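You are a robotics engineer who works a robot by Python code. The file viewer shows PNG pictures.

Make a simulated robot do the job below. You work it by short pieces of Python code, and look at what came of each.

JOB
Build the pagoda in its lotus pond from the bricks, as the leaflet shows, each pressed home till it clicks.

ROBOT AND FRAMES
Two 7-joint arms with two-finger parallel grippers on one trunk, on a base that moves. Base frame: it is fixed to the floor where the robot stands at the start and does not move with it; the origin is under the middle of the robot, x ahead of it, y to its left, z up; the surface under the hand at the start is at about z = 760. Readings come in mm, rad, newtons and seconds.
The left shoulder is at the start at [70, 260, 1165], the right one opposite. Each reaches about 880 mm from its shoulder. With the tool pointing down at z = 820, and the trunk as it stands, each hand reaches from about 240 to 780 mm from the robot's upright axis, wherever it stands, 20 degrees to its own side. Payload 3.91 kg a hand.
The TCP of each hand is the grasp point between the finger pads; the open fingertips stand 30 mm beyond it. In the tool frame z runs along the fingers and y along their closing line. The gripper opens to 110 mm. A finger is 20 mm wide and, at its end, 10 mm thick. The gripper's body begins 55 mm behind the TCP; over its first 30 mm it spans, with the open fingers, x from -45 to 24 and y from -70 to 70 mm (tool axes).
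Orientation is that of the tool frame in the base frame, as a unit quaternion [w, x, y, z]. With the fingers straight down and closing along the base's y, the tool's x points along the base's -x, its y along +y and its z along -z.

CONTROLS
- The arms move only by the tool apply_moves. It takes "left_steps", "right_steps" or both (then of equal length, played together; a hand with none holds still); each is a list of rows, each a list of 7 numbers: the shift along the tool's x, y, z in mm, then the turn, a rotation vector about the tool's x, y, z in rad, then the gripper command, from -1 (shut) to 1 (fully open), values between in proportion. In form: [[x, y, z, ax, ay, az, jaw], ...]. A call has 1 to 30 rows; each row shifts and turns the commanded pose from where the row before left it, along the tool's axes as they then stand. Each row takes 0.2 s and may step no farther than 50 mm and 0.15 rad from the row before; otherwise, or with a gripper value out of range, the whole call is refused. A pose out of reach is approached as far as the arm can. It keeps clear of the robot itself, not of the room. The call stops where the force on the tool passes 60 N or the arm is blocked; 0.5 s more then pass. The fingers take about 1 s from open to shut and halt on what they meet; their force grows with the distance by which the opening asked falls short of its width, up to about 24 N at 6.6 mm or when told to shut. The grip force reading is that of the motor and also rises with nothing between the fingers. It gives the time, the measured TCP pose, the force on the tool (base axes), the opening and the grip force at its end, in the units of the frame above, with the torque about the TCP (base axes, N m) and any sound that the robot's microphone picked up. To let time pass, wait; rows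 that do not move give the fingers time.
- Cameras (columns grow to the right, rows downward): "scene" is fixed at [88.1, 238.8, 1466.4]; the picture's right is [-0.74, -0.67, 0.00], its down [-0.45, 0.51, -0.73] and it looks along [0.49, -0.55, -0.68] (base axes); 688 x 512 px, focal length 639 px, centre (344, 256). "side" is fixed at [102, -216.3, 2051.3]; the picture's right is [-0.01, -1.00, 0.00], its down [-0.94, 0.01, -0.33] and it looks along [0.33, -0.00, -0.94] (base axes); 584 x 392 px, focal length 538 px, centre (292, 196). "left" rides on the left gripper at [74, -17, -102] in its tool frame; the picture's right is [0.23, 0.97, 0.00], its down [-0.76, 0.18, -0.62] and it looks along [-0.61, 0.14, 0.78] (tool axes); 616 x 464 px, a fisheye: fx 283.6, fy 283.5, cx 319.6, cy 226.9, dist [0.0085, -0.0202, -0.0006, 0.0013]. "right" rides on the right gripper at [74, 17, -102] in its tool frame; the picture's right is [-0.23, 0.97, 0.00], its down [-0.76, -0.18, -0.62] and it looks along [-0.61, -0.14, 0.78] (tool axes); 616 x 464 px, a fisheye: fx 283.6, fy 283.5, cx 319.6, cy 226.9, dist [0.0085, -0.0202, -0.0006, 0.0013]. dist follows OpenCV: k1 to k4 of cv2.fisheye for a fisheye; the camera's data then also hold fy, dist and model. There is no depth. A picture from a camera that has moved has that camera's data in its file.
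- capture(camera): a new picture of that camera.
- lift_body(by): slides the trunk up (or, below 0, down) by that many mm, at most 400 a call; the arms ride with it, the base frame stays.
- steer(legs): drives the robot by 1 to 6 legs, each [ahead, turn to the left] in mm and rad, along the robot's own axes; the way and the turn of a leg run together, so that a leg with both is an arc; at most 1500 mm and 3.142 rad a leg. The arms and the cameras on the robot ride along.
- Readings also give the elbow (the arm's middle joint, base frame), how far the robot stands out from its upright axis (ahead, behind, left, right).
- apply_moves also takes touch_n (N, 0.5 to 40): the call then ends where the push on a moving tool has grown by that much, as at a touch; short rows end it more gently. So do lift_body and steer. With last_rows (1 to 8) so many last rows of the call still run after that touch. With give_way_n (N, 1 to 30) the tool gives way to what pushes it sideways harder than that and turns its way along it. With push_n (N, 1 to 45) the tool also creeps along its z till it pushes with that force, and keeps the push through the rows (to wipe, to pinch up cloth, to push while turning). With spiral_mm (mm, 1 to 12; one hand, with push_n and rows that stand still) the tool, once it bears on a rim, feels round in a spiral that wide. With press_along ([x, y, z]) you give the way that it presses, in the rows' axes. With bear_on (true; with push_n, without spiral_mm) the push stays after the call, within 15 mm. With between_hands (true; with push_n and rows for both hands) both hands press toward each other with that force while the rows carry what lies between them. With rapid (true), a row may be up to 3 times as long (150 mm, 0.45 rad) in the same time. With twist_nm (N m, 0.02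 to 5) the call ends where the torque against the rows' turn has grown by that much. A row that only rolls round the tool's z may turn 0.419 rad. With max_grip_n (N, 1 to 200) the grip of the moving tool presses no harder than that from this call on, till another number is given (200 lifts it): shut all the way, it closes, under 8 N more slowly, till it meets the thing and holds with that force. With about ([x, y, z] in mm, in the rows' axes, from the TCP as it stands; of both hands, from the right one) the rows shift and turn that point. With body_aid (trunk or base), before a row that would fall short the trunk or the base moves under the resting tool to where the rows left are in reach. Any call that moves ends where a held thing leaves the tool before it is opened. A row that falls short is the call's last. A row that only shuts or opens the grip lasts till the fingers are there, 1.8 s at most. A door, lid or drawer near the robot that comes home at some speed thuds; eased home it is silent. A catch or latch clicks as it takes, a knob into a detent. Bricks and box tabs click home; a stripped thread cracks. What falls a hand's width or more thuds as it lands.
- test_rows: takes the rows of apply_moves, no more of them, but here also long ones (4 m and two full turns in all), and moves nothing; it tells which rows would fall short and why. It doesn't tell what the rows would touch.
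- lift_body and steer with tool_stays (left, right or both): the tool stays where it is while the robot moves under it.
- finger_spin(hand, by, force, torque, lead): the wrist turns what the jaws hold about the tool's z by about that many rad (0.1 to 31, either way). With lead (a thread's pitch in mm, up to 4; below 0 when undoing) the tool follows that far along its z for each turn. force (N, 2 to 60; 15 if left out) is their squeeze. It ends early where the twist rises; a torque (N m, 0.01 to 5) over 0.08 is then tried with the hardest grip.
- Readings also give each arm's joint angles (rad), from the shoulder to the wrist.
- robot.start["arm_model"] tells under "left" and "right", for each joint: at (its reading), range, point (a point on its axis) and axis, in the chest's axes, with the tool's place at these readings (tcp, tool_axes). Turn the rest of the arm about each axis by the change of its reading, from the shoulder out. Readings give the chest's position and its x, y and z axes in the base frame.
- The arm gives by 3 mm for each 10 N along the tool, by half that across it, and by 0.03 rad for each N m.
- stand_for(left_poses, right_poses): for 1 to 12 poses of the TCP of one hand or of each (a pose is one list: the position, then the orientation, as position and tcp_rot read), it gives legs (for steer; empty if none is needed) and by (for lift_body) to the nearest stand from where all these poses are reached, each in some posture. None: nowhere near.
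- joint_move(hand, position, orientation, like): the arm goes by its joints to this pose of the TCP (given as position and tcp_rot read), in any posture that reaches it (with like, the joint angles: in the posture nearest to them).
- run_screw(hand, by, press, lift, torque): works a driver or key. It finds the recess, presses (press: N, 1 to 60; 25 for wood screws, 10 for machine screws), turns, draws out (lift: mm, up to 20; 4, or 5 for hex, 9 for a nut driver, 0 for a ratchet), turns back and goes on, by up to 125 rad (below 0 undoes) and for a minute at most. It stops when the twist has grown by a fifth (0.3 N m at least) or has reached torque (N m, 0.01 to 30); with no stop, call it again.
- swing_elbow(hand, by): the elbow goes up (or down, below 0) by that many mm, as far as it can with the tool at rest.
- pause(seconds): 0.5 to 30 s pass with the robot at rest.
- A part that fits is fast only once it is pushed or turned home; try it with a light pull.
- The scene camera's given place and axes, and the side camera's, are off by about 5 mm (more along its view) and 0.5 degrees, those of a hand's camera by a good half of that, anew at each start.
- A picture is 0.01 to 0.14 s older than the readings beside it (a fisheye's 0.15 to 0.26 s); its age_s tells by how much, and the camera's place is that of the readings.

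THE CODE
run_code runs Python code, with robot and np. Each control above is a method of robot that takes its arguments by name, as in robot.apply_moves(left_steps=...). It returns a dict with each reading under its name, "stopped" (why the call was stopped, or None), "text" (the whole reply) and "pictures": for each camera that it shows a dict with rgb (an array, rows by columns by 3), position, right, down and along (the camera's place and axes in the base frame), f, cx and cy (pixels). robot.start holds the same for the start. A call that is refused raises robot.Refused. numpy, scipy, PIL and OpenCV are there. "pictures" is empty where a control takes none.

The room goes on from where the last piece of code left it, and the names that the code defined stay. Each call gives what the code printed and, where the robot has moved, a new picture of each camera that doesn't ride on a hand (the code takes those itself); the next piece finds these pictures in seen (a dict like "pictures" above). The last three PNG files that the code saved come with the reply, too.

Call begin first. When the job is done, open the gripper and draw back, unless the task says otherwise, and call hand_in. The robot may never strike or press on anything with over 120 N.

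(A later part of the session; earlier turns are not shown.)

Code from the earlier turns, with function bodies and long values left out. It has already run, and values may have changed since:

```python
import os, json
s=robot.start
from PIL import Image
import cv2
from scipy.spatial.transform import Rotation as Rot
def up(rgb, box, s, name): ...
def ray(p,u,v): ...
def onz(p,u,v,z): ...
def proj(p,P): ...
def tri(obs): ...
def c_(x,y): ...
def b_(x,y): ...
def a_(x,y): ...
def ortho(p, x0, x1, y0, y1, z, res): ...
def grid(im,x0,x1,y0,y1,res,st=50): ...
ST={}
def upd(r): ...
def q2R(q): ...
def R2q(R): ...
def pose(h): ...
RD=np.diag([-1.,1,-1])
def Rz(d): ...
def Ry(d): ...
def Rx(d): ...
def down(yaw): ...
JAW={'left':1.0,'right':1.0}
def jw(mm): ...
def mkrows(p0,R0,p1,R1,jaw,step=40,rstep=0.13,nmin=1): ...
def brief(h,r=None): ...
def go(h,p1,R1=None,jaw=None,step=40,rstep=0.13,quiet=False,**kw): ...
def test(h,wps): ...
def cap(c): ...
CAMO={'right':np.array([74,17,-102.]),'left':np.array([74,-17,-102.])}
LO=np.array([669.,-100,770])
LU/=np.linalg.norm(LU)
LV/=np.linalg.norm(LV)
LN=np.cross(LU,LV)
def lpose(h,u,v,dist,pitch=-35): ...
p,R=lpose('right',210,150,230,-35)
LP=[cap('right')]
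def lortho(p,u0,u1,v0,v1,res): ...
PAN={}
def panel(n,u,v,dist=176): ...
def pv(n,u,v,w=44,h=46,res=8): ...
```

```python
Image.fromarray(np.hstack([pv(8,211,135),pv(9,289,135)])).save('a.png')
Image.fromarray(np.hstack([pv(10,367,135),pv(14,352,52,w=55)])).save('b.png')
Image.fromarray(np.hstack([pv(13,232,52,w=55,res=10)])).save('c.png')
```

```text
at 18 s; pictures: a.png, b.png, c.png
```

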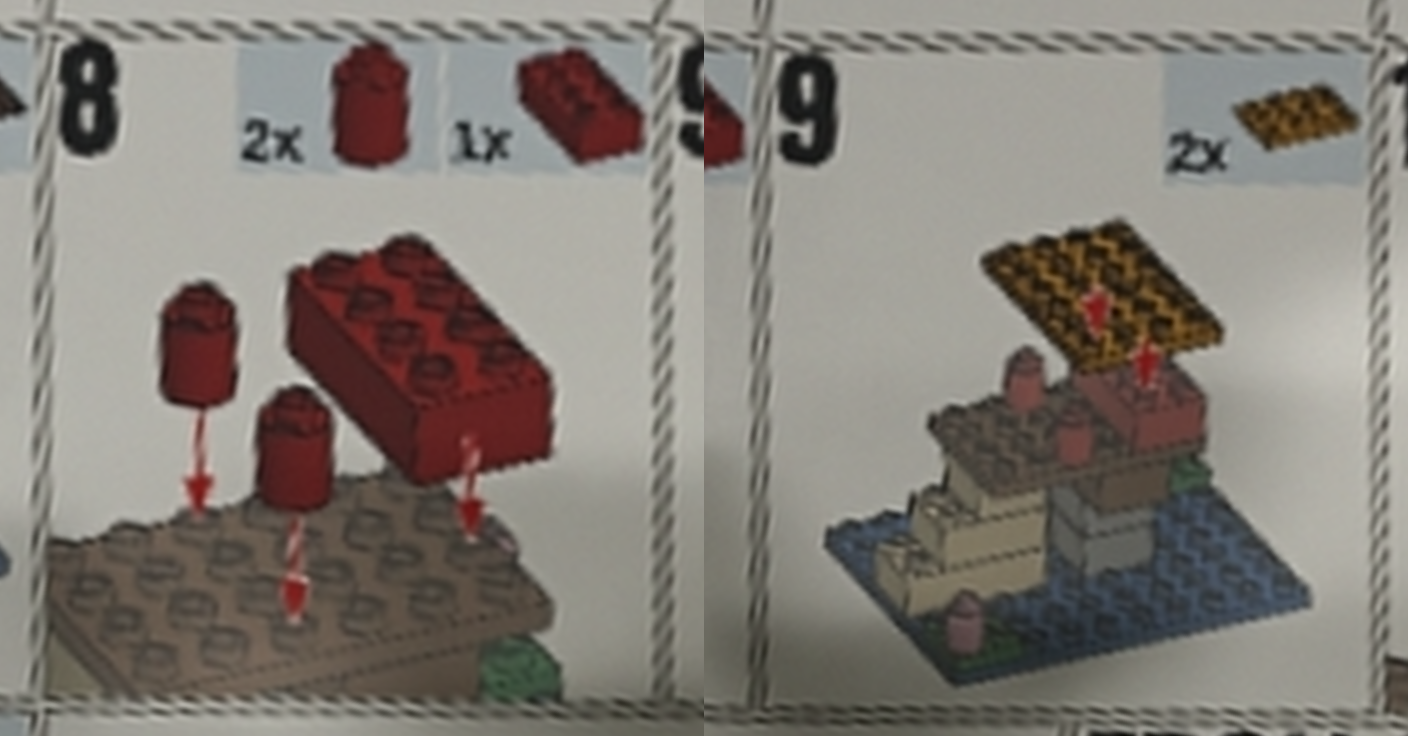

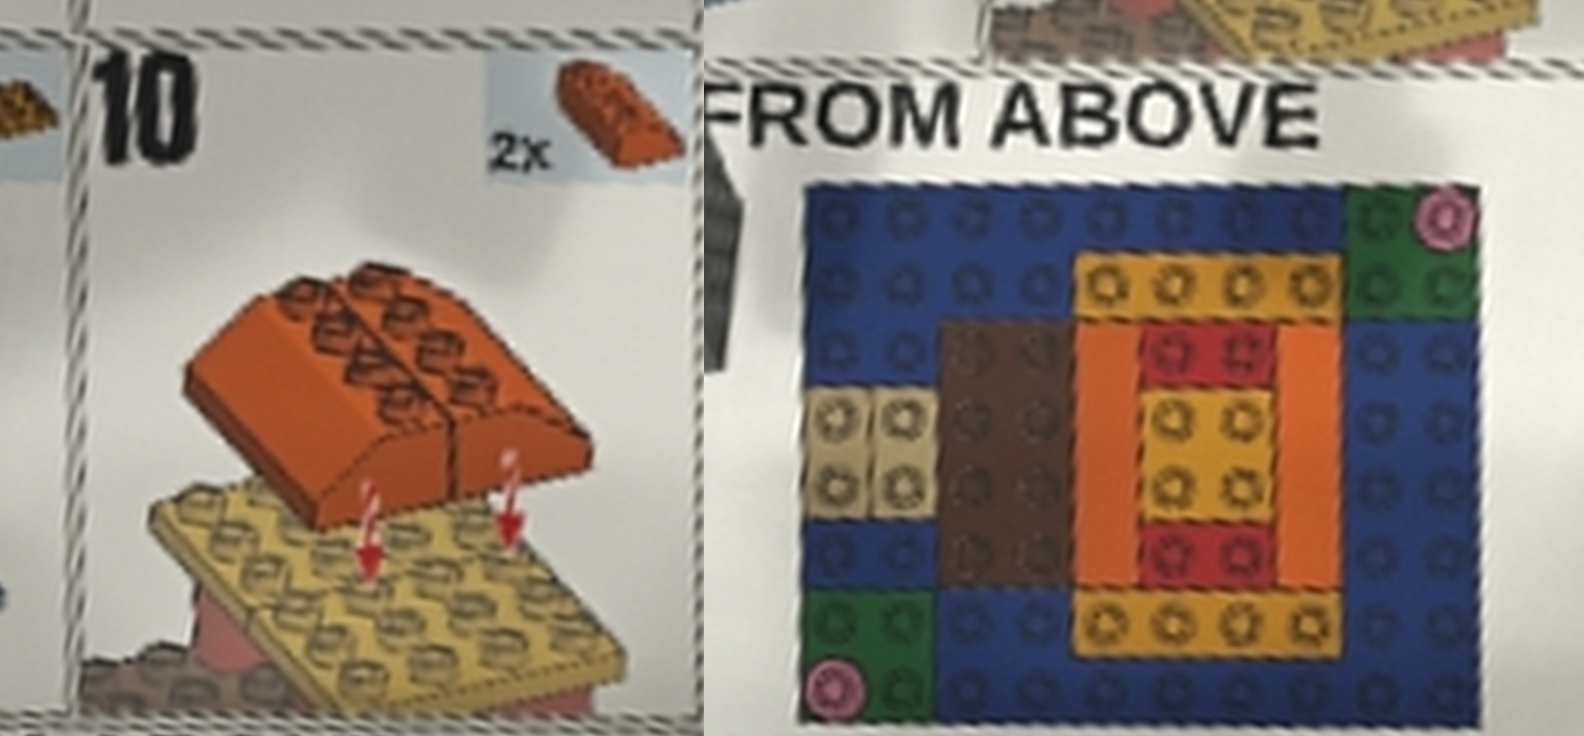

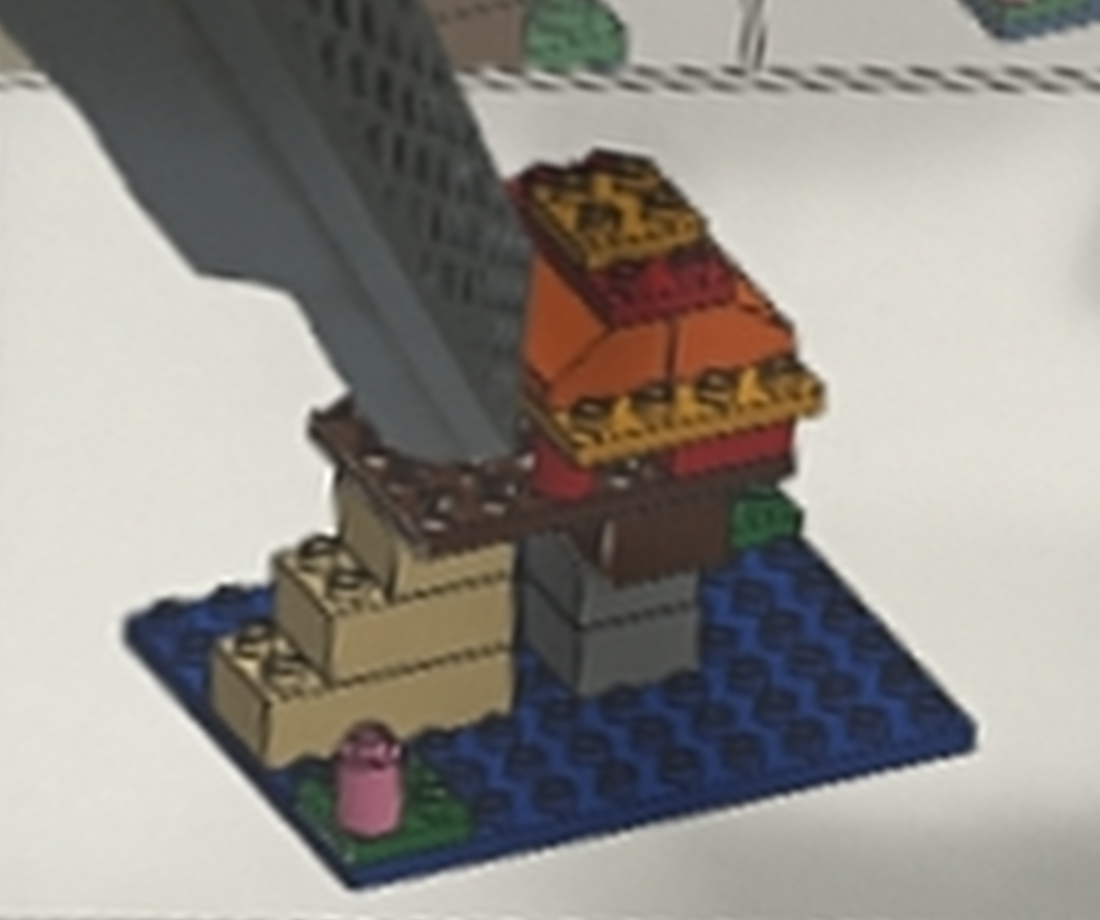

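```python
print(ST['text'])
for n,p in PAN.items(): 
    d=p['position']-LO; print(n,(d@LU).round(0),(d@LV).round(0),(d@LN).round(0))
print(s['arm_model']['right']['range'])
Image.fromarray(lortho(PAN[8],90,260,85,265,6)).save('a.png')
```

```text
t: 17.2
left_position: [561.7, 30.2, 1103.4]
left_tcp_rot: [-0.001, -0.001, 1.0, 0.001]
left_ft_force: [0.2, -0.4, 0.7]
left_ft_torque: [0.01, 0.01, 0.02]
left_opening: 110.0
left_grasp_force: 0.2
left_joint angles: [2.133, -0.052, -1.909, 1.192, -1.459, 0.653, 2.754]
left_elbow: [393.5, 213.3, 1356.4]
right_position: [654.5, -383.0, 862.1]
right_tcp_rot: [0.302, -0.004, 0.953, 0.0]
right_ft_force: [-0.3, 0.4, 0.0]
right_ft_torque: [-0.04, 0.02, 0.03]
right_opening: 110.1
right_grasp_force: 0.2
right_joint angles: [-1.155, 2.569, 0.351, 1.663, -0.246, -0.253, 2.578]
right_elbow: [378.9, -458.4, 1268.9]
right hand out of reach, approached as far as the arm can: row 1 (row 1: joint 1, 2 at its end (1 is at the shoulder); short by 22.0 mm and 0.0 rad)
right joints allow a turn about the tool's z of: [0.349, -5.585]
trunk travel left (down, up): [-675.0, 265.0]
robot x, y, heading: [-2.1, 0.6, -0.002]
stands out: [679.0, 284.0, 323.0, 535.0]
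chest position: [0.0, 0.5, 1164.0]
chest axes: [[1.0, 0.0, -0.0002], [0.0, 1.0, -0.0003], [0.0002, 0.0003, 1.0]]
8 203.0 139.0 183.0
6 202.0 139.0 185.0
2 197.0 144.0 185.0
4 282.0 224.0 174.0
5 355.0 223.0 178.0
9 281.0 136.0 170.0
10 355.0 135.0 181.0
14 349.0 54.0 175.0
13 277.0 56.0 174.0
12 268.0 56.0 177.0
[[-1.15192, 2.96706], [-0.40143, 2.56563], [-2.56563, 2.56563], [0.03491, 2.51327], [-1.46608, 1.46608], [-2.00713, 2.00713], [-3.00197, 3.00197]]
at 18 s; pictures: a.png
```

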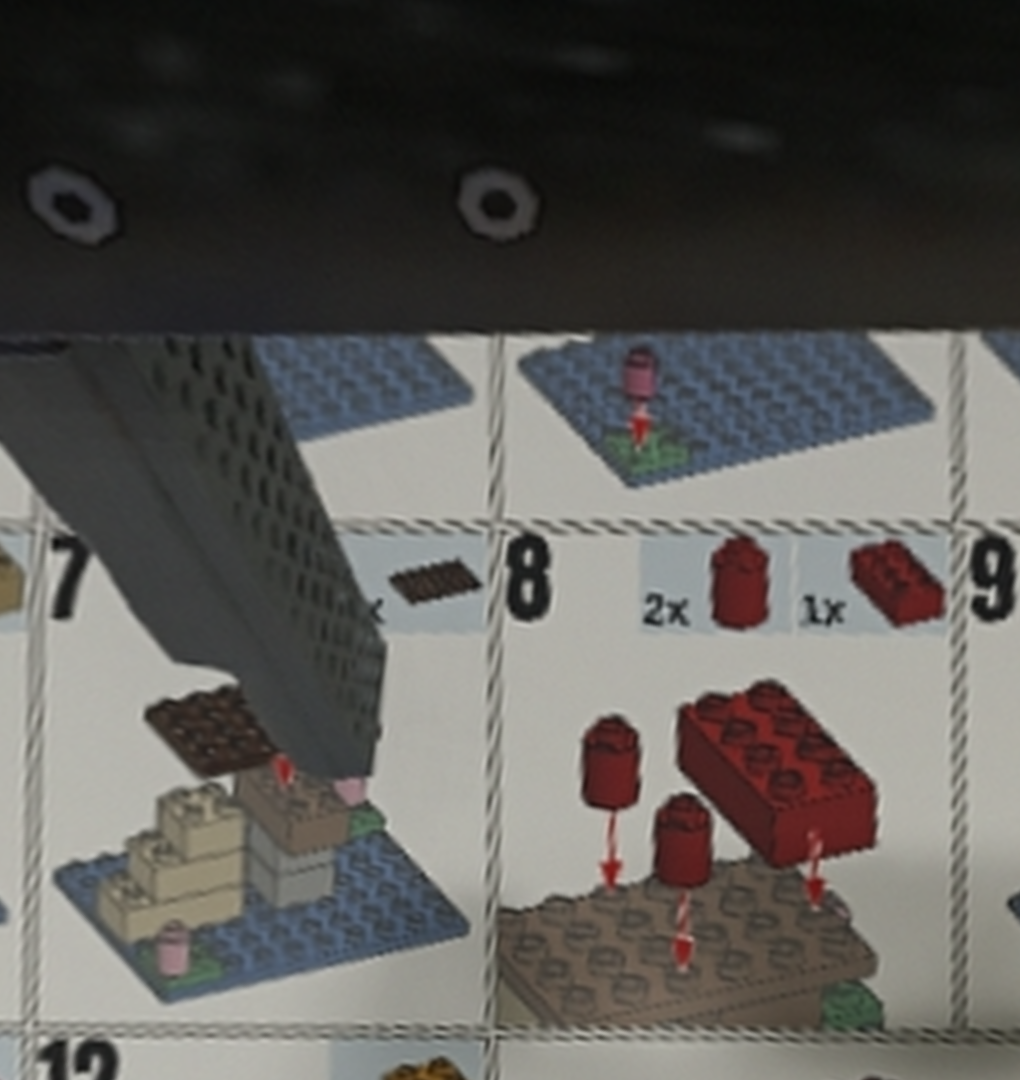

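```python
import time
print(os.cpu_count())
try:
    import numba; print('numba')
except Exception as e: print(e)
from scipy.optimize import least_squares
AM=s['arm_model']
def fk(h,q,full=False):
    m=AM[h]; R=np.eye(3); t=np.zeros(3); pts=[]
    for i in range(7):
        a=np.array(m['axis'][i]);a/=np.linalg.norm(a); p=np.array(m['point'][i])
        pts.append(R@p+t)
        Ri=cv2.Rodrigues(a*(q[i]-m['at'][i]))[0]
        t=R@(p-Ri@p)+t; R=R@Ri
    P=R@np.array(m['tcp'])+t; Rt=R@np.array(m['tool_axes']).T
    return (P,Rt,np.array(pts)) if full else (P,Rt)
P,Rt=fk('right',ST['right_joint angles']); print(P+ST['chest position'],ST['right_position'])
def ik(h,p,R,chest,q0,wm=1.0):
    rg=np.array(AM[h]['range']); mid=rg.mean(1); hw=(rg[:,1]-rg[:,0])/2
    def f(q):
        P,Rt=fk(h,q)
        return np.r_[(P+chest-p),200*cv2.Rodrigues(Rt@R.T)[0].ravel(),wm*((q-mid)/hw)**3]
    r=least_squares(f,np.clip(q0,rg[:,0]+1e-3,rg[:,1]-1e-3),bounds=(rg[:,0],rg[:,1]),max_nfev=80)
    e=np.linalg.norm(r.fun[:6]); mg=np.minimum(r.x-rg[:,0],rg[:,1]-r.x).min()
    return r.x,e,mg
rng=np.random.default_rng(0)
rg=np.array(AM['right']['range'])
for cz in (1165,1265,1365,1065):
  for yaw in (0,90,-90):
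    sol=[]
    for k in range(10):
        q,e,mg=ik('right',np.array([565,-188,820.]),down(yaw),np.array([0,0,cz]),rng.uniform(rg[:,0],rg[:,1]))
        if e<1 and not any(np.abs(q-x[0]).max()<.1 for x in sol): sol.append((q,mg))
    for q,mg in sol: print(cz,yaw,q.round(2),round(mg,2),(fk('right',q,True)[2][3]+[0,0,cz]).round(0))
```

```text
2
No module named 'numba'
[ 652.66721092 -382.1731713   861.97372153] [654.5, -383.0, 862.1]
1165 0 [ 1.63  0.35 -1.99  1.49 -1.18  0.08  2.71] 0.29 [ 435. -364. 1173.]
1165 90 [ 1.66  0.34 -2.05  1.5  -1.13  0.11  1.16] 0.34 [ 435. -361. 1182.]
1165 90 [ 1.71  0.32 -2.15  1.52 -1.04  0.16  1.2 ] 0.41 [ 436. -353. 1198.]
1265 0 [ 1.36  0.33 -1.86  1.27 -1.17 -0.08  2.53] 0.3 [ 428. -353. 1180.]
1265 0 [ 0.48 -0.01 -0.29  1.42  0.38 -1.9  -0.1 ] 0.1 [ 271. -246.  943.]
1265 90 [ 1.39  0.32 -1.93  1.28 -1.12 -0.05  0.99] 0.34 [ 431. -350. 1189.]
1265 90 [ 1.48  0.28 -2.13  1.32 -0.98  0.05  1.08] 0.43 [ 438. -339. 1215.]
1265 -90 [ 1.35  0.33 -1.83  1.26 -1.19 -0.1  -2.2 ] 0.27 [ 427. -354. 1175.]
1265 -90 [ 1.43  0.3  -2.02  1.3  -1.06 -0.   -2.11] 0.41 [ 434. -346. 1201.]
1265 -90 [ 0.49 -0.01 -0.32  1.41  0.44 -1.91  1.43] 0.1 [ 273. -248.  944.]
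1365 0 [ 0.47 -0.03 -0.06  1.1  -0.5  -1.57  0.57] 0.37 [ 268. -246. 1042.]
1365 0 [ 1.07  0.24 -1.58  0.88 -1.15 -0.29  2.15] 0.32 [ 398. -320. 1184.]
1365 0 [ 0.45 -0.04 -0.08  1.12 -0.32 -1.58  0.42] 0.36 [ 263. -241. 1039.]
1365 0 [ 0.44 -0.06 -0.13  1.14 -0.01 -1.59  0.16] 0.34 [ 258. -233. 1037.]
1365 0 [ 1.01  0.24 -1.41  0.85 -1.2  -0.4   2.06] 0.27 [ 390. -320. 1171.]
1365 0 [ 0.64  0.09 -0.27  0.86 -1.18 -1.32  1.33] 0.29 [ 320. -286. 1081.]
1365 90 [ 0.57  0.03 -0.11  0.95 -1.   -1.46 -0.49] 0.44 [ 299. -270. 1063.]
1365 90 [ 1.33 -0.4   2.37  1.06  0.67  0.18  2.3 ] 0.0 [ 411. -132. 1260.]
1365 90 [ 0.74  0.15 -0.54  0.8  -1.27 -1.09 -0.  ] 0.19 [ 343. -302. 1104.]
1365 90 [ 0.54  0.01 -0.08  0.99 -0.9  -1.5  -0.61] 0.42 [ 290. -263. 1056.]
1365 90 [ 1.12  0.24 -1.72  0.91 -1.1  -0.19  0.66] 0.37 [ 405. -318. 1196.]
1365 90 [ 0.91  0.23 -1.09  0.81 -1.27 -0.65  0.32] 0.2 [ 374. -318. 1146.]
1365 90 [ 0.98  0.24 -1.32  0.84 -1.22 -0.47  0.44] 0.24 [ 386. -320. 1163.]
1365 -90 [ 0.53 -0.17 -0.15  0.97  0.96 -1.48  0.84] 0.23 [ 284. -190. 1059.]
1365 -90 [ 1.33 -0.4   2.37  1.06  0.67  0.18 -0.84] 0.0 [ 411. -132. 1260.]
1365 -90 [ 0.45 -0.08 -0.18  1.12  0.33 -1.58  1.44] 0.32 [ 260. -223. 1039.]
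1365 -90 [ 1.11  0.24 -1.72  0.91 -1.1  -0.19 -2.48] 0.37 [ 405. -318. 1196.]
1365 -90 [ 1.2   0.21 -1.97  0.96 -0.98 -0.04 -2.33] 0.48 [ 416. -312. 1218.]
1365 -90 [ 0.49 -0.02 -0.06  1.07 -0.64 -1.55  2.27] 0.38 [ 274. -251. 1045.]
1065 0 [ 1.87  0.35 -2.06  1.6  -1.19  0.27  2.8 ] 0.21 [ 422. -365. 1160.]
1065 90 [ 1.91  0.34 -2.13  1.61 -1.12  0.3   1.25] 0.35 [ 420. -360. 1172.]
1065 -90 [ 1.92  0.33 -2.14  1.61 -1.1   0.31 -1.89] 0.36 [ 420. -359. 1174.]
at 18 s; pictures: none, as the robot has not moved
```

```python
QN={'right':np.array([1.7,.32,-2.15,1.52,-1.04,.16,1.2]),'left':np.array([1.7,.32,-2.15,1.52,-1.04,.16,1.2])}
pts={'plateNL':(510,-112,800),'plateFR':(615,-262,800),'top':(565,-205,920),'tan23':(820,-31,792),'brown24':(735,15,792),'rrA':(722,-57,792),'pinkA':(663,41,792),'redb':(505,17,792),'orA':(415,-27,792),'tan24':(392,-134,792),'brp':(381,-323,792),'y22':(354,-426,792),'gB':(380,-491,792),'pinkB':(460,-520,792),'yB':(567,-477,792)}
for cz in (1165,1090):
  for h,sg in (('right',1),('left',-1)):
    out=[]
    for n,p in pts.items():
        q,e,mg=ik(h,np.array(p,float),down(sg*60),np.array([0,0,cz]),QN[h],wm=3)
        out.append(f'{n}:{e:.0f}/{mg:.2f}/j4={q[3]:.1f}/j7={q[6]:.1f}')
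    print(cz,h,' '.join(out))
```

```text
1165 right plateNL:0/0.36/j4=1.6/j7=2.0 plateFR:0/0.34/j4=1.2/j7=1.4 top:0/0.34/j4=1.6/j7=1.7 tan23:98/0.00/j4=0.3/j7=1.7 brown24:55/0.00/j4=0.3/j7=1.7 rrA:31/0.00/j4=0.4/j7=1.6 pinkA:22/0.00/j4=0.5/j7=1.8 redb:0/0.29/j4=1.4/j7=2.0 orA:0/0.35/j4=1.8/j7=2.3 tan24:0/0.36/j4=2.1/j7=2.3 brp:0/0.31/j4=2.2/j7=1.8 y22:0/0.26/j4=2.2/j7=1.4 gB:0/0.26/j4=1.9/j7=1.2 pinkB:0/0.29/j4=1.6/j7=1.0 yB:0/0.32/j4=1.2/j7=1.0
1165 left plateNL:0/0.01/j4=1.0/j7=1.9 plateFR:108/0.00/j4=0.6/j7=1.1 top:57/0.00/j4=0.9/j7=1.9 tan23:112/0.00/j4=0.3/j7=1.7 brown24:48/0.00/j4=0.3/j7=1.7 rrA:59/0.00/j4=0.4/j7=1.8 pinkA:1/0.00/j4=0.5/j7=1.6 redb:0/0.34/j4=1.5/j7=2.0 orA:0/0.27/j4=1.7/j7=2.3 tan24:0/0.00/j4=1.4/j7=2.3 brp:105/0.00/j4=1.2/j7=1.9 y22:170/0.00/j4=1.2/j7=1.6 gB:215/0.00/j4=1.2/j7=1.4 pinkB:243/0.00/j4=1.1/j7=1.4 yB:231/0.00/j4=0.9/j7=1.3
1090 right plateNL:0/0.37/j4=1.7/j7=2.0 plateFR:0/0.32/j4=1.3/j7=1.5 top:0/0.33/j4=1.6/j7=1.7 tan23:89/0.00/j4=0.3/j7=1.7 brown24:47/0.00/j4=0.4/j7=1.7 rrA:24/0.00/j4=0.4/j7=1.6 pinkA:15/0.00/j4=0.6/j7=1.9 redb:0/0.30/j4=1.5/j7=2.1 orA:0/0.37/j4=1.9/j7=2.4 tan24:0/0.29/j4=2.2/j7=2.4 brp:0/0.18/j4=2.3/j7=1.9 y22:0/0.16/j4=2.3/j7=1.5 gB:0/0.12/j4=2.1/j7=1.2 pinkB:0/0.20/j4=1.7/j7=1.0 yB:0/0.26/j4=1.3/j7=1.0
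1090 left plateNL:0/0.03/j4=1.1/j7=2.0 plateFR:105/0.00/j4=0.8/j7=1.7 top:57/0.00/j4=0.9/j7=2.0 tan23:103/0.00/j4=0.3/j7=1.8 brown24:40/0.00/j4=0.4/j7=1.6 rrA:51/0.00/j4=0.4/j7=1.8 pinkA:0/0.14/j4=0.6/j7=1.6 redb:0/0.35/j4=1.6/j7=2.1 orA:0/0.28/j4=1.8/j7=2.4 tan24:0/0.01/j4=1.5/j7=2.4 brp:106/0.00/j4=1.3/j7=2.2 y22:174/0.00/j4=1.3/j7=2.0 gB:218/0.00/j4=1.2/j7=1.8 pinkB:242/0.00/j4=1.1/j7=1.7 yB:227/0.00/j4=0.9/j7=1.6
at 18 s; pictures: none, as the robot has not moved
```

```python
def extra(r):
    for l in r['text'].split('\n'):
        if not l.split(':')[0] in ('t','left_position','left_tcp_rot','left_ft_force','left_ft_torque','left_opening','left_grasp_force','left_joint angles','left_elbow','right_position','right_tcp_rot','right_ft_force','right_ft_torque','right_opening','right_grasp_force','right_joint angles','right_elbow','trunk travel left (down, up)','robot x, y, heading','stands out','chest position','chest axes') and 'allow a turn' not in l and l.strip():
            print('   >>',l)
def go(h,p1,R1=None,jaw=None,step=40,rstep=0.13,quiet=False,**kw):
    p0,R0=pose(h)
    if R1 is None: R1=R0
    if jaw is not None: JAW[h]=jaw
    rows=mkrows(p0,R0,p1,R1,JAW[h],step,rstep)
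    for i in range(0,len(rows),30):
        r=upd(robot.apply_moves(**{h+'_steps':rows[i:i+30]},**kw)); extra(r)
        if r['stopped']: break
    if not quiet or r['stopped']: brief(h)
    return r
go('right',[580,-420,930])
go('right',[450,-470,1080],down(0))
print(ST['right_joint angles'])
q,e,mg=ik('right',np.array([450,-470,1080.]),down(30),np.array(ST['chest position']),QN['right'],wm=3); print(q.round(2),e,mg)
q0=np.array(ST['right_joint angles'])
for a in np.linspace(0,1,9):
    P,Rt,pp=fk('right',q0+(q-q0)*a,True); print((P+[0,0,1165]).round(0),Rt[:,2].round(2),(pp[3]+[0,0,1165]).round(0))
```

```text
right t 18.7 p [ 577.3 -417.2  929. ] rpy [ -0.04 -35.17   0.49] F [0.6, -0.3, 0.5] T [-0.02, -0.04, -0.01] open 110.1 gf 0.0 stop None {}
right t 20.4 p [ 450.  -472.3 1081.5] rpy [ 0.46  0.12 -0.34] F [-0.4, -0.6, 0.5] T [0.04, 0.04, 0.02] open 110.1 gf 0.0 stop None {}
[-0.417, 2.379, 0.29, 1.869, -1.066, 0.611, 2.328]
[ 2.57  0.93 -2.49  1.84 -1.4   0.51  1.74] 0.0563692597662976 0.06569682522138565
[ 451. -471. 1082.] [ 0.    0.01 -1.  ] [ 210. -515. 1409.]
[ 386. -562. 1089.] [ 0.11  0.08 -0.99] [ 110. -567. 1384.]
[ 338. -593. 1044.] [ 0.18  0.24 -0.96] [  47. -607. 1318.]
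[ 331. -570.  984.] [ 0.2   0.41 -0.89] [  36. -631. 1239.]
[ 358. -515.  943.] [ 0.15  0.55 -0.82] [  73. -639. 1179.]
[ 395. -457.  935.] [ 0.05  0.58 -0.81] [ 138. -633. 1161.]
[ 427. -421.  956.] [-0.04  0.49 -0.87] [ 201. -615. 1192.]
[ 448. -425. 1003.] [-0.06  0.28 -0.96] [ 235. -587. 1265.]
[ 451. -470. 1079.] [ 0.  0. -1.] [ 221. -551. 1356.]
at 20 s; pictures: scene, side
```

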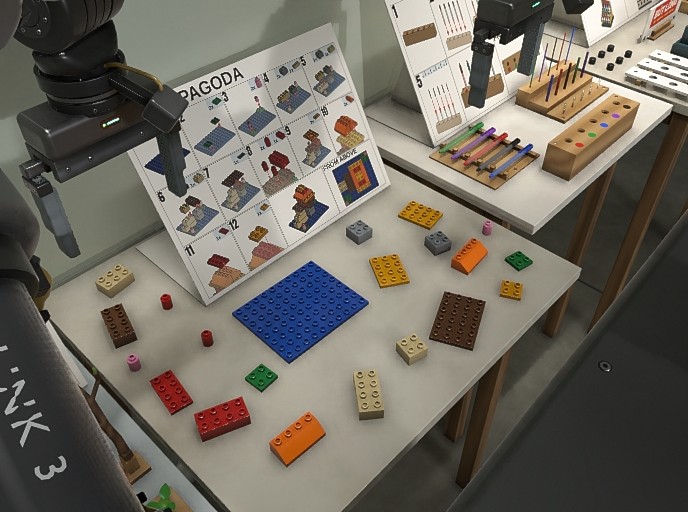

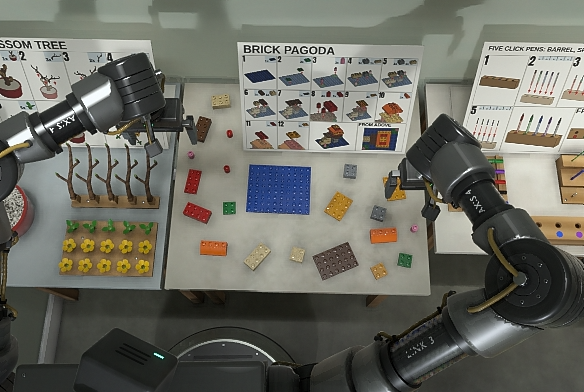

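```python
pt=np.array([470,-380,965.])
q,e,mg=ik('right',pt,down(30),np.array(ST['chest position']),QN['right'],wm=3); print(q.round(2),e,mg)
for a in np.linspace(0,1,9):
    P,Rt,pp=fk('right',q0+(q-q0)*a,True); print((P+[0,0,1165]).round(0),Rt[:,2].round(2),(pp[3]+[0,0,1165]).round(0))
try:
    r=upd(robot.joint_move(hand='right',position=pt.tolist(),orientation=R2q(down(30)),like=q.tolist())); extra(r); brief('right'); print(ST['right_joint angles'])
except robot.Refused as ex: print('refused',ex)
```

```text
[ 2.15  0.87 -2.23  1.98 -1.25  0.25  2.08] 0.03388282059629626 0.21560693474722448
[ 451. -471. 1082.] [ 0.    0.01 -1.  ] [ 210. -515. 1409.]
[ 392. -555. 1075.] [ 0.09  0.08 -0.99] [ 122. -568. 1380.]
[ 349. -582. 1025.] [ 0.15  0.2  -0.97] [  65. -608. 1317.]
[ 340. -558.  961.] [ 0.17  0.36 -0.92] [  53. -632. 1240.]
[ 361. -499.  912.] [ 0.13  0.48 -0.87] [  85. -639. 1176.]
[ 392. -430.  891.] [ 0.05  0.53 -0.85] [ 147. -631. 1144.]
[ 421. -377.  894.] [-0.04  0.47 -0.88] [ 218. -609. 1155.]
[ 447. -357.  917.] [-0.06  0.28 -0.96] [ 275. -576. 1208.]
[ 471. -380.  964.] [ 0.  0. -1.] [ 299. -534. 1292.]
right t 25.7 p [ 470.6 -379.9  963.5] rpy [ 0.17  0.19 29.91] F [-0.6, -0.8, 0.2] T [0.01, 0.0, 0.0] open 110.1 gf 0.0 stop None {}
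[2.105, 0.894, -2.157, 1.983, -1.299, 0.237, 2.073]
at 26 s; pictures: scene, side
```

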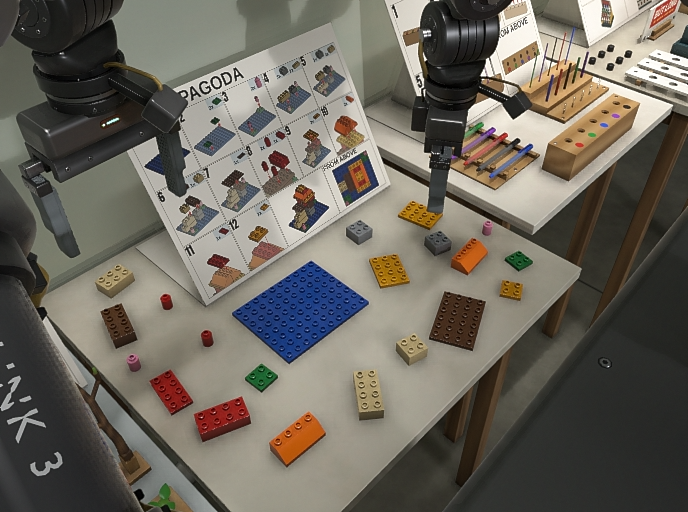

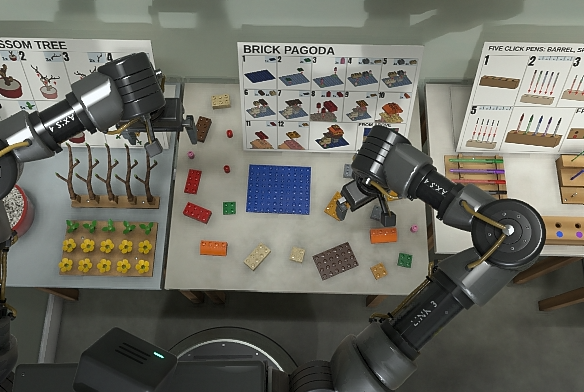

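```python
def snap(h,wait=0.5):
    if wait: upd(robot.pause(seconds=wait))
    p=dict(cap(h)); P,R=pose(h); p['tcp']=P; p['R']=R; p['q']=list(ST[h+'_joint angles']); p['open']=ST[h+'_opening']; p['h']=h
    return p
go('right',[560,-190,880],down(0))
CAL=[snap('right')]
go('right',[560,-190,820],down(0))
CAL.append(snap('right'))
for p in CAL:
    print(p['tcp'],p['R'].T@(p['position']-p['tcp']),p['q'])
up(CAL[0]['rgb'],(100,0,560,300),3,'a.png')
up(CAL[1]['rgb'],(100,0,560,300),3,'b.png')
```

```text
right t 27.4 p [ 556.4 -191.2  881.3] rpy [-0.11  0.    0.23] F [0.5, -0.4, 0.2] T [0.01, 0.01, -0.01] open 110.1 gf 0.1 stop None {}
right t 28.9 p [ 562.8 -189.3  819.9] rpy [ 0.   -0.23 -0.11] F [0.2, 0.4, -0.1] T [-0.01, -0.01, 0.0] open 110.1 gf 0.0 stop None {}
[ 556.4 -191.2  881.4] [  74.48993341   18.15098344 -101.61363895] [1.782, 0.377, -2.019, 1.618, -1.19, 0.175, 2.794]
[ 562.8 -189.2  820.4] [  73.42606387   16.85277394 -102.09445213] [1.663, 0.346, -2.065, 1.52, -1.11, 0.105, 2.751]
at 29 s; pictures: scene, side, a.png, b.png
```

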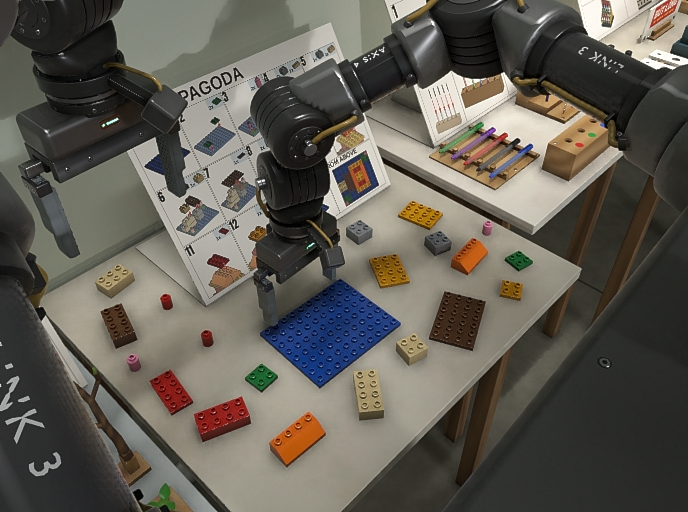

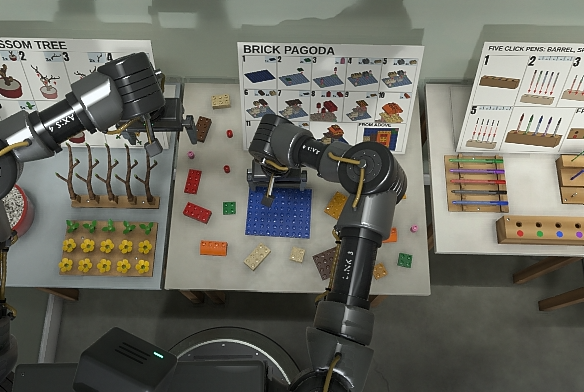

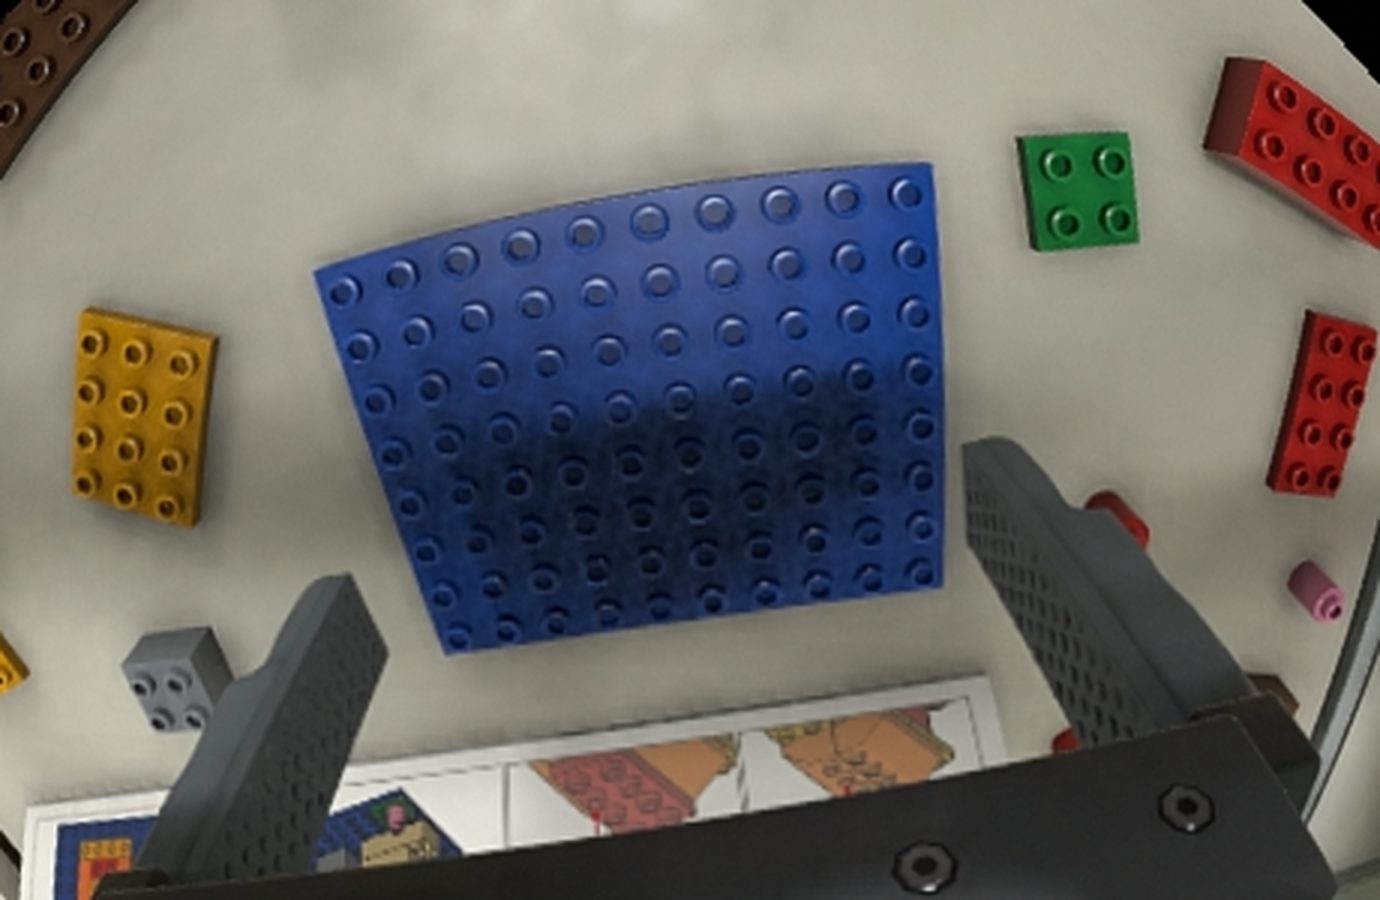

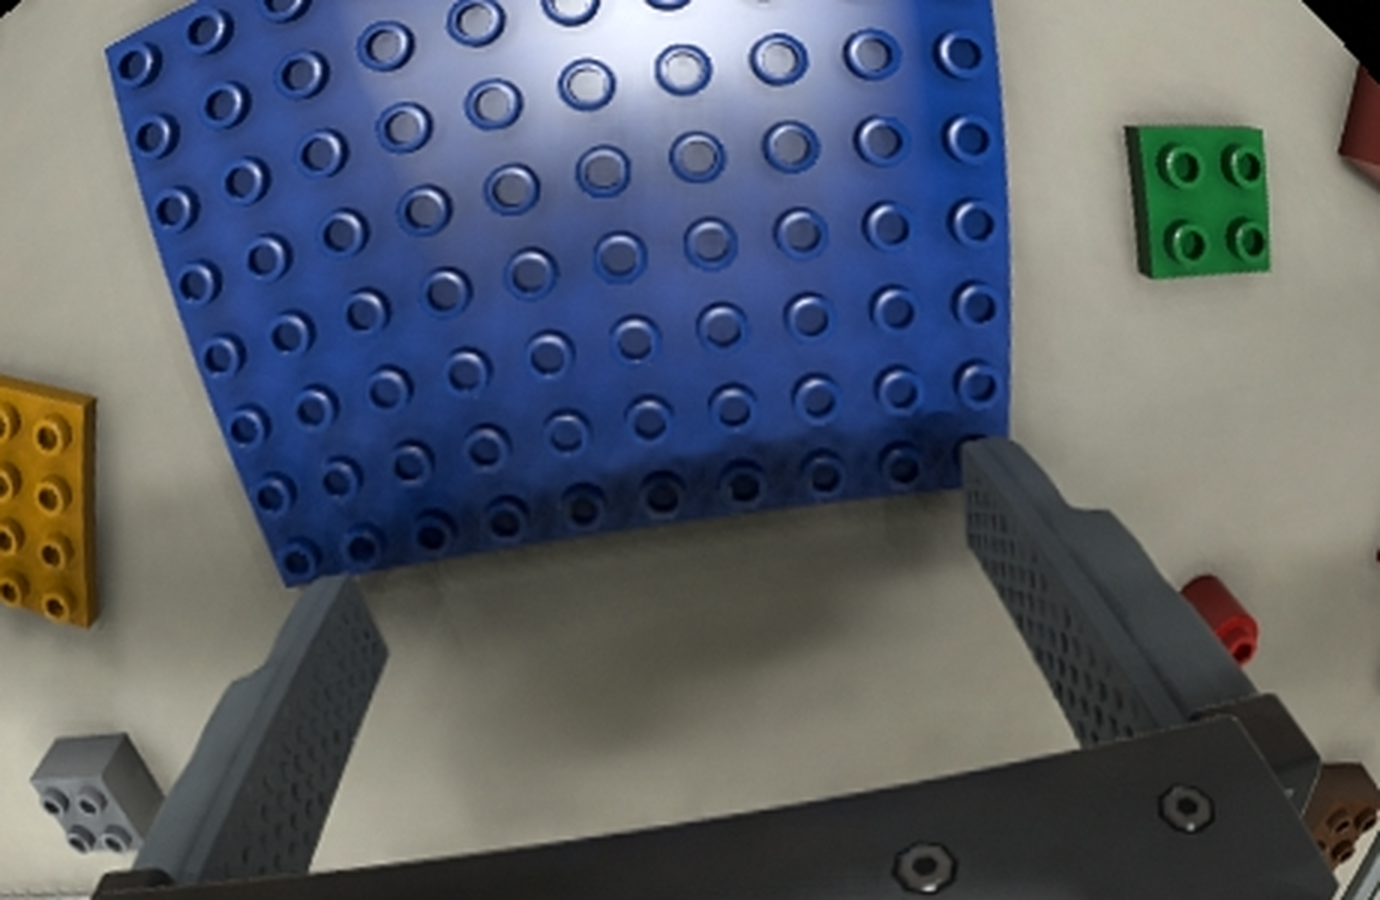

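```python
def px(x,y,box=(100,0),sc=3): return (box[0]+x/sc-.5,box[1]+y/sc-.5)
for i,cs in enumerate([[(314,270),(932,163),(943,587),(446,657)],[(105,48),(1005,487),(287,587)]]):
    for c in cs: print(i,onz(CAL[i],*px(*c),766).round(1))
for i,cs in enumerate([[(1128,131),(1140,241)],[(1263,128),(1271,271)]]):
    for c in cs: print('green',i,onz(CAL[i],*px(*c),766).round(1))
print(tri([(CAL[0],*px(1128,131)),(CAL[1],*px(1263,128))]),tri([(CAL[0],*px(218,336)),(CAL[1],*px(97,397))]))
upd(robot.pause(seconds=2)); print(ST['text'])
p=cap('right'); print(np.abs(p['rgb'].astype(int)-CAL[1]['rgb']).mean())
sc=cap('scene')
B=(280,880,-600,150)
Image.fromarray(grid(ortho(sc,*B,770,1.6),*B,1.6)).save('a.png')
```

```text
0 [ 497.1 -269.8  766. ]
0 [ 506.4 -110.5  766. ]
0 [ 634.2 -117.7  766. ]
0 [ 626.2 -278.   766. ]
1 [ 435.2 -268.4  766. ]
1 [ 576.  -117.6  766. ]
1 [ 563.7 -277.9  766. ]
green 0 [499.7 -53.4 766. ]
green 0 [531.2 -51.9 766. ]
green 1 [500.4 -51.1 766. ]
green 1 [532.3 -50.1 766. ]
[499.17652658 -60.01542828 777.65320164] [ 505.50020895 -310.24642001  756.51692597]
t: 31.5
left_position: [561.7, 29.7, 1104.0]
left_tcp_rot: [-0.001, -0.001, 1.0, 0.001]
left_ft_force: [-0.3, -0.5, 0.2]
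left_mean force: [0.0, 0.19, -0.02]
left_ft_torque: [0.01, -0.01, 0.0]
left_opening: 110.0
left_grasp_force: 0.0
left_joint angles: [2.129, -0.051, -1.908, 1.197, -1.457, 0.649, 2.759]
left_elbow: [395.3, 213.4, 1357.1]
right_position: [562.9, -189.3, 820.3]
right_tcp_rot: [0.002, 0.001, 1.0, 0.0]
right_ft_force: [-1.0, 0.4, -0.4]
right_mean force: [0.15, 0.17, -0.04]
right_ft_torque: [0.02, -0.01, 0.0]
right_opening: 110.1
right_grasp_force: 0.0
right_joint angles: [1.663, 0.346, -2.065, 1.52, -1.11, 0.105, 2.751]
right_elbow: [437.4, -363.4, 1182.0]
trunk travel left (down, up): [-675.0, 265.0]
robot x, y, heading: [-2.1, 0.6, -0.002]
stands out: [614.0, 284.0, 323.0, 443.0]
chest position: [0.8, -0.0, 1167.2]
chest axes: [[1.0, 0.0, -0.0002], [0.0, 1.0, 0.0001], [0.0002, -0.0001, 1.0]]
3.7450715591879384
at 31 s; pictures: scene, side, a.png
```

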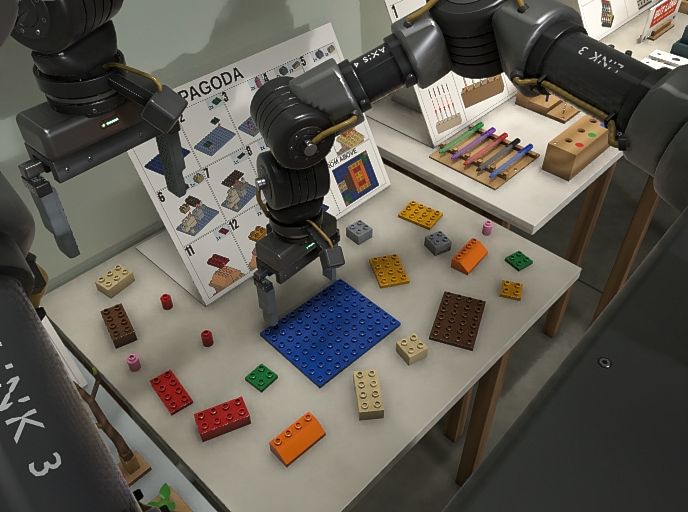

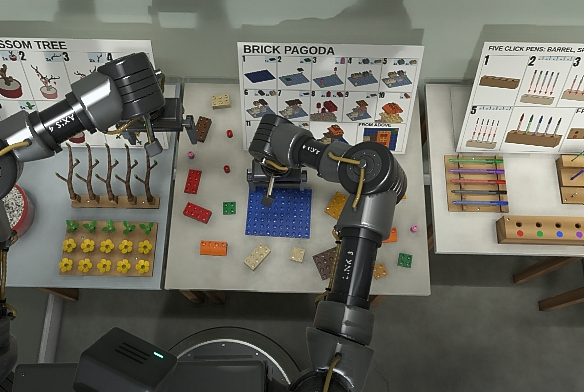

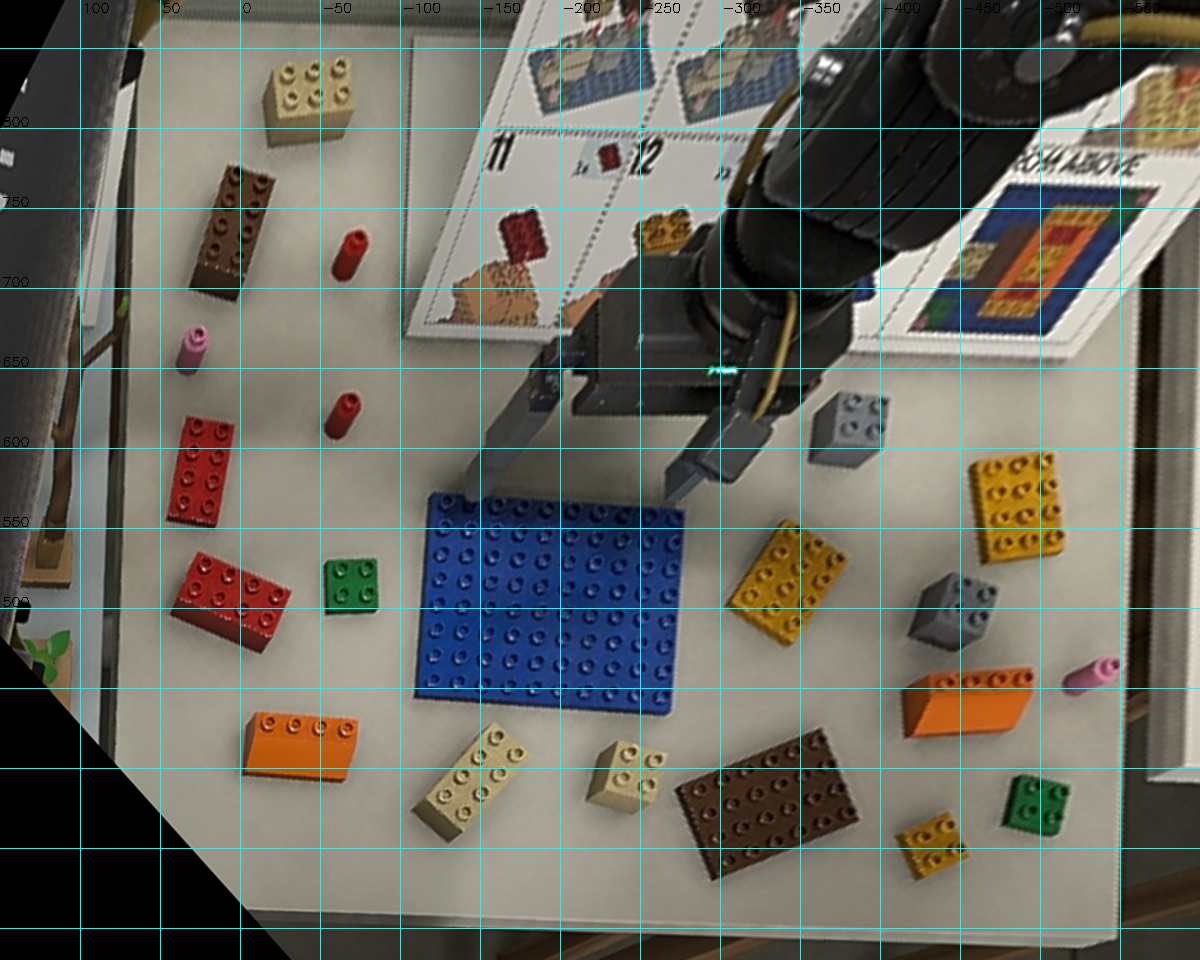

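```python
CAL=[CAL[1]]
for P,yaw in [((530,-195,830),0),((530,-195,880),0),((520,-190,840),45),((505,-170,830),90),((505,-160,880),90),((480,-175,840),135),((490,-210,820),90),((520,-160,820),0)]:
    go('right',P,down(yaw),step=30)
    CAL.append(snap('right'))
ims=[cv2.resize(p['rgb'][:300],(616,300)) for p in CAL[1:]]
Image.fromarray(np.vstack([np.hstack(ims[i:i+2]) for i in range(0,8,2)])).save('a.png')
```

```text
right t 32.3 p [ 530.5 -195.1  829.2] rpy [-0.34  0.    0.  ] F [0.2, -0.3, -0.6] T [0.0, -0.04, 0.01] open 110.1 gf 0.1 stop None {}
right t 33.7 p [ 528.6 -195.7  881.3] rpy [ 0.   -0.34 -0.11] F [0.0, 0.2, -0.7] T [-0.01, 0.02, -0.04] open 110.1 gf 0.1 stop None {}
right t 36.2 p [ 521.9 -189.2  840. ] rpy [ 0.34  0.23 44.92] F [-0.5, 0.7, 0.0] T [0.01, 0.02, 0.01] open 110.1 gf 0.1 stop None {}
right t 38.6 p [ 502.3 -169.5  830.4] rpy [-0.16 -0.16 90.  ] F [-1.2, -1.3, 0.3] T [0.01, 0.02, 0.01] open 110.1 gf 0.0 stop None {}
right t 40.0 p [ 504.7 -160.8  878.6] rpy [8.000e-02 2.400e-01 8.984e+01] F [-0.3, 0.3, 0.3] T [-0.03, 0.02, 0.0] open 110.1 gf 0.1 stop None {}
right t 42.4 p [ 481.8 -175.6  839.9] rpy [-1.1000e-01 -4.0000e-02  1.3548e+02] F [0.2, -0.4, 0.2] T [-0.03, 0.0, 0.01] open 110.1 gf 0.0 stop None {}
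right t 44.8 p [ 487.7 -209.2  820.6] rpy [ 0.   -0.16 90.  ] F [0.2, 0.0, 0.6] T [-0.02, -0.03, -0.02] open 110.1 gf 0.0 stop None {}
right t 48.4 p [ 521.6 -159.8  820.6] rpy [0. 0. 0.] F [-0.3, -0.7, -0.8] T [-0.02, 0.0, -0.04] open 110.1 gf 0.0 stop None {}
at 49 s; pictures: scene, side, a.png
```

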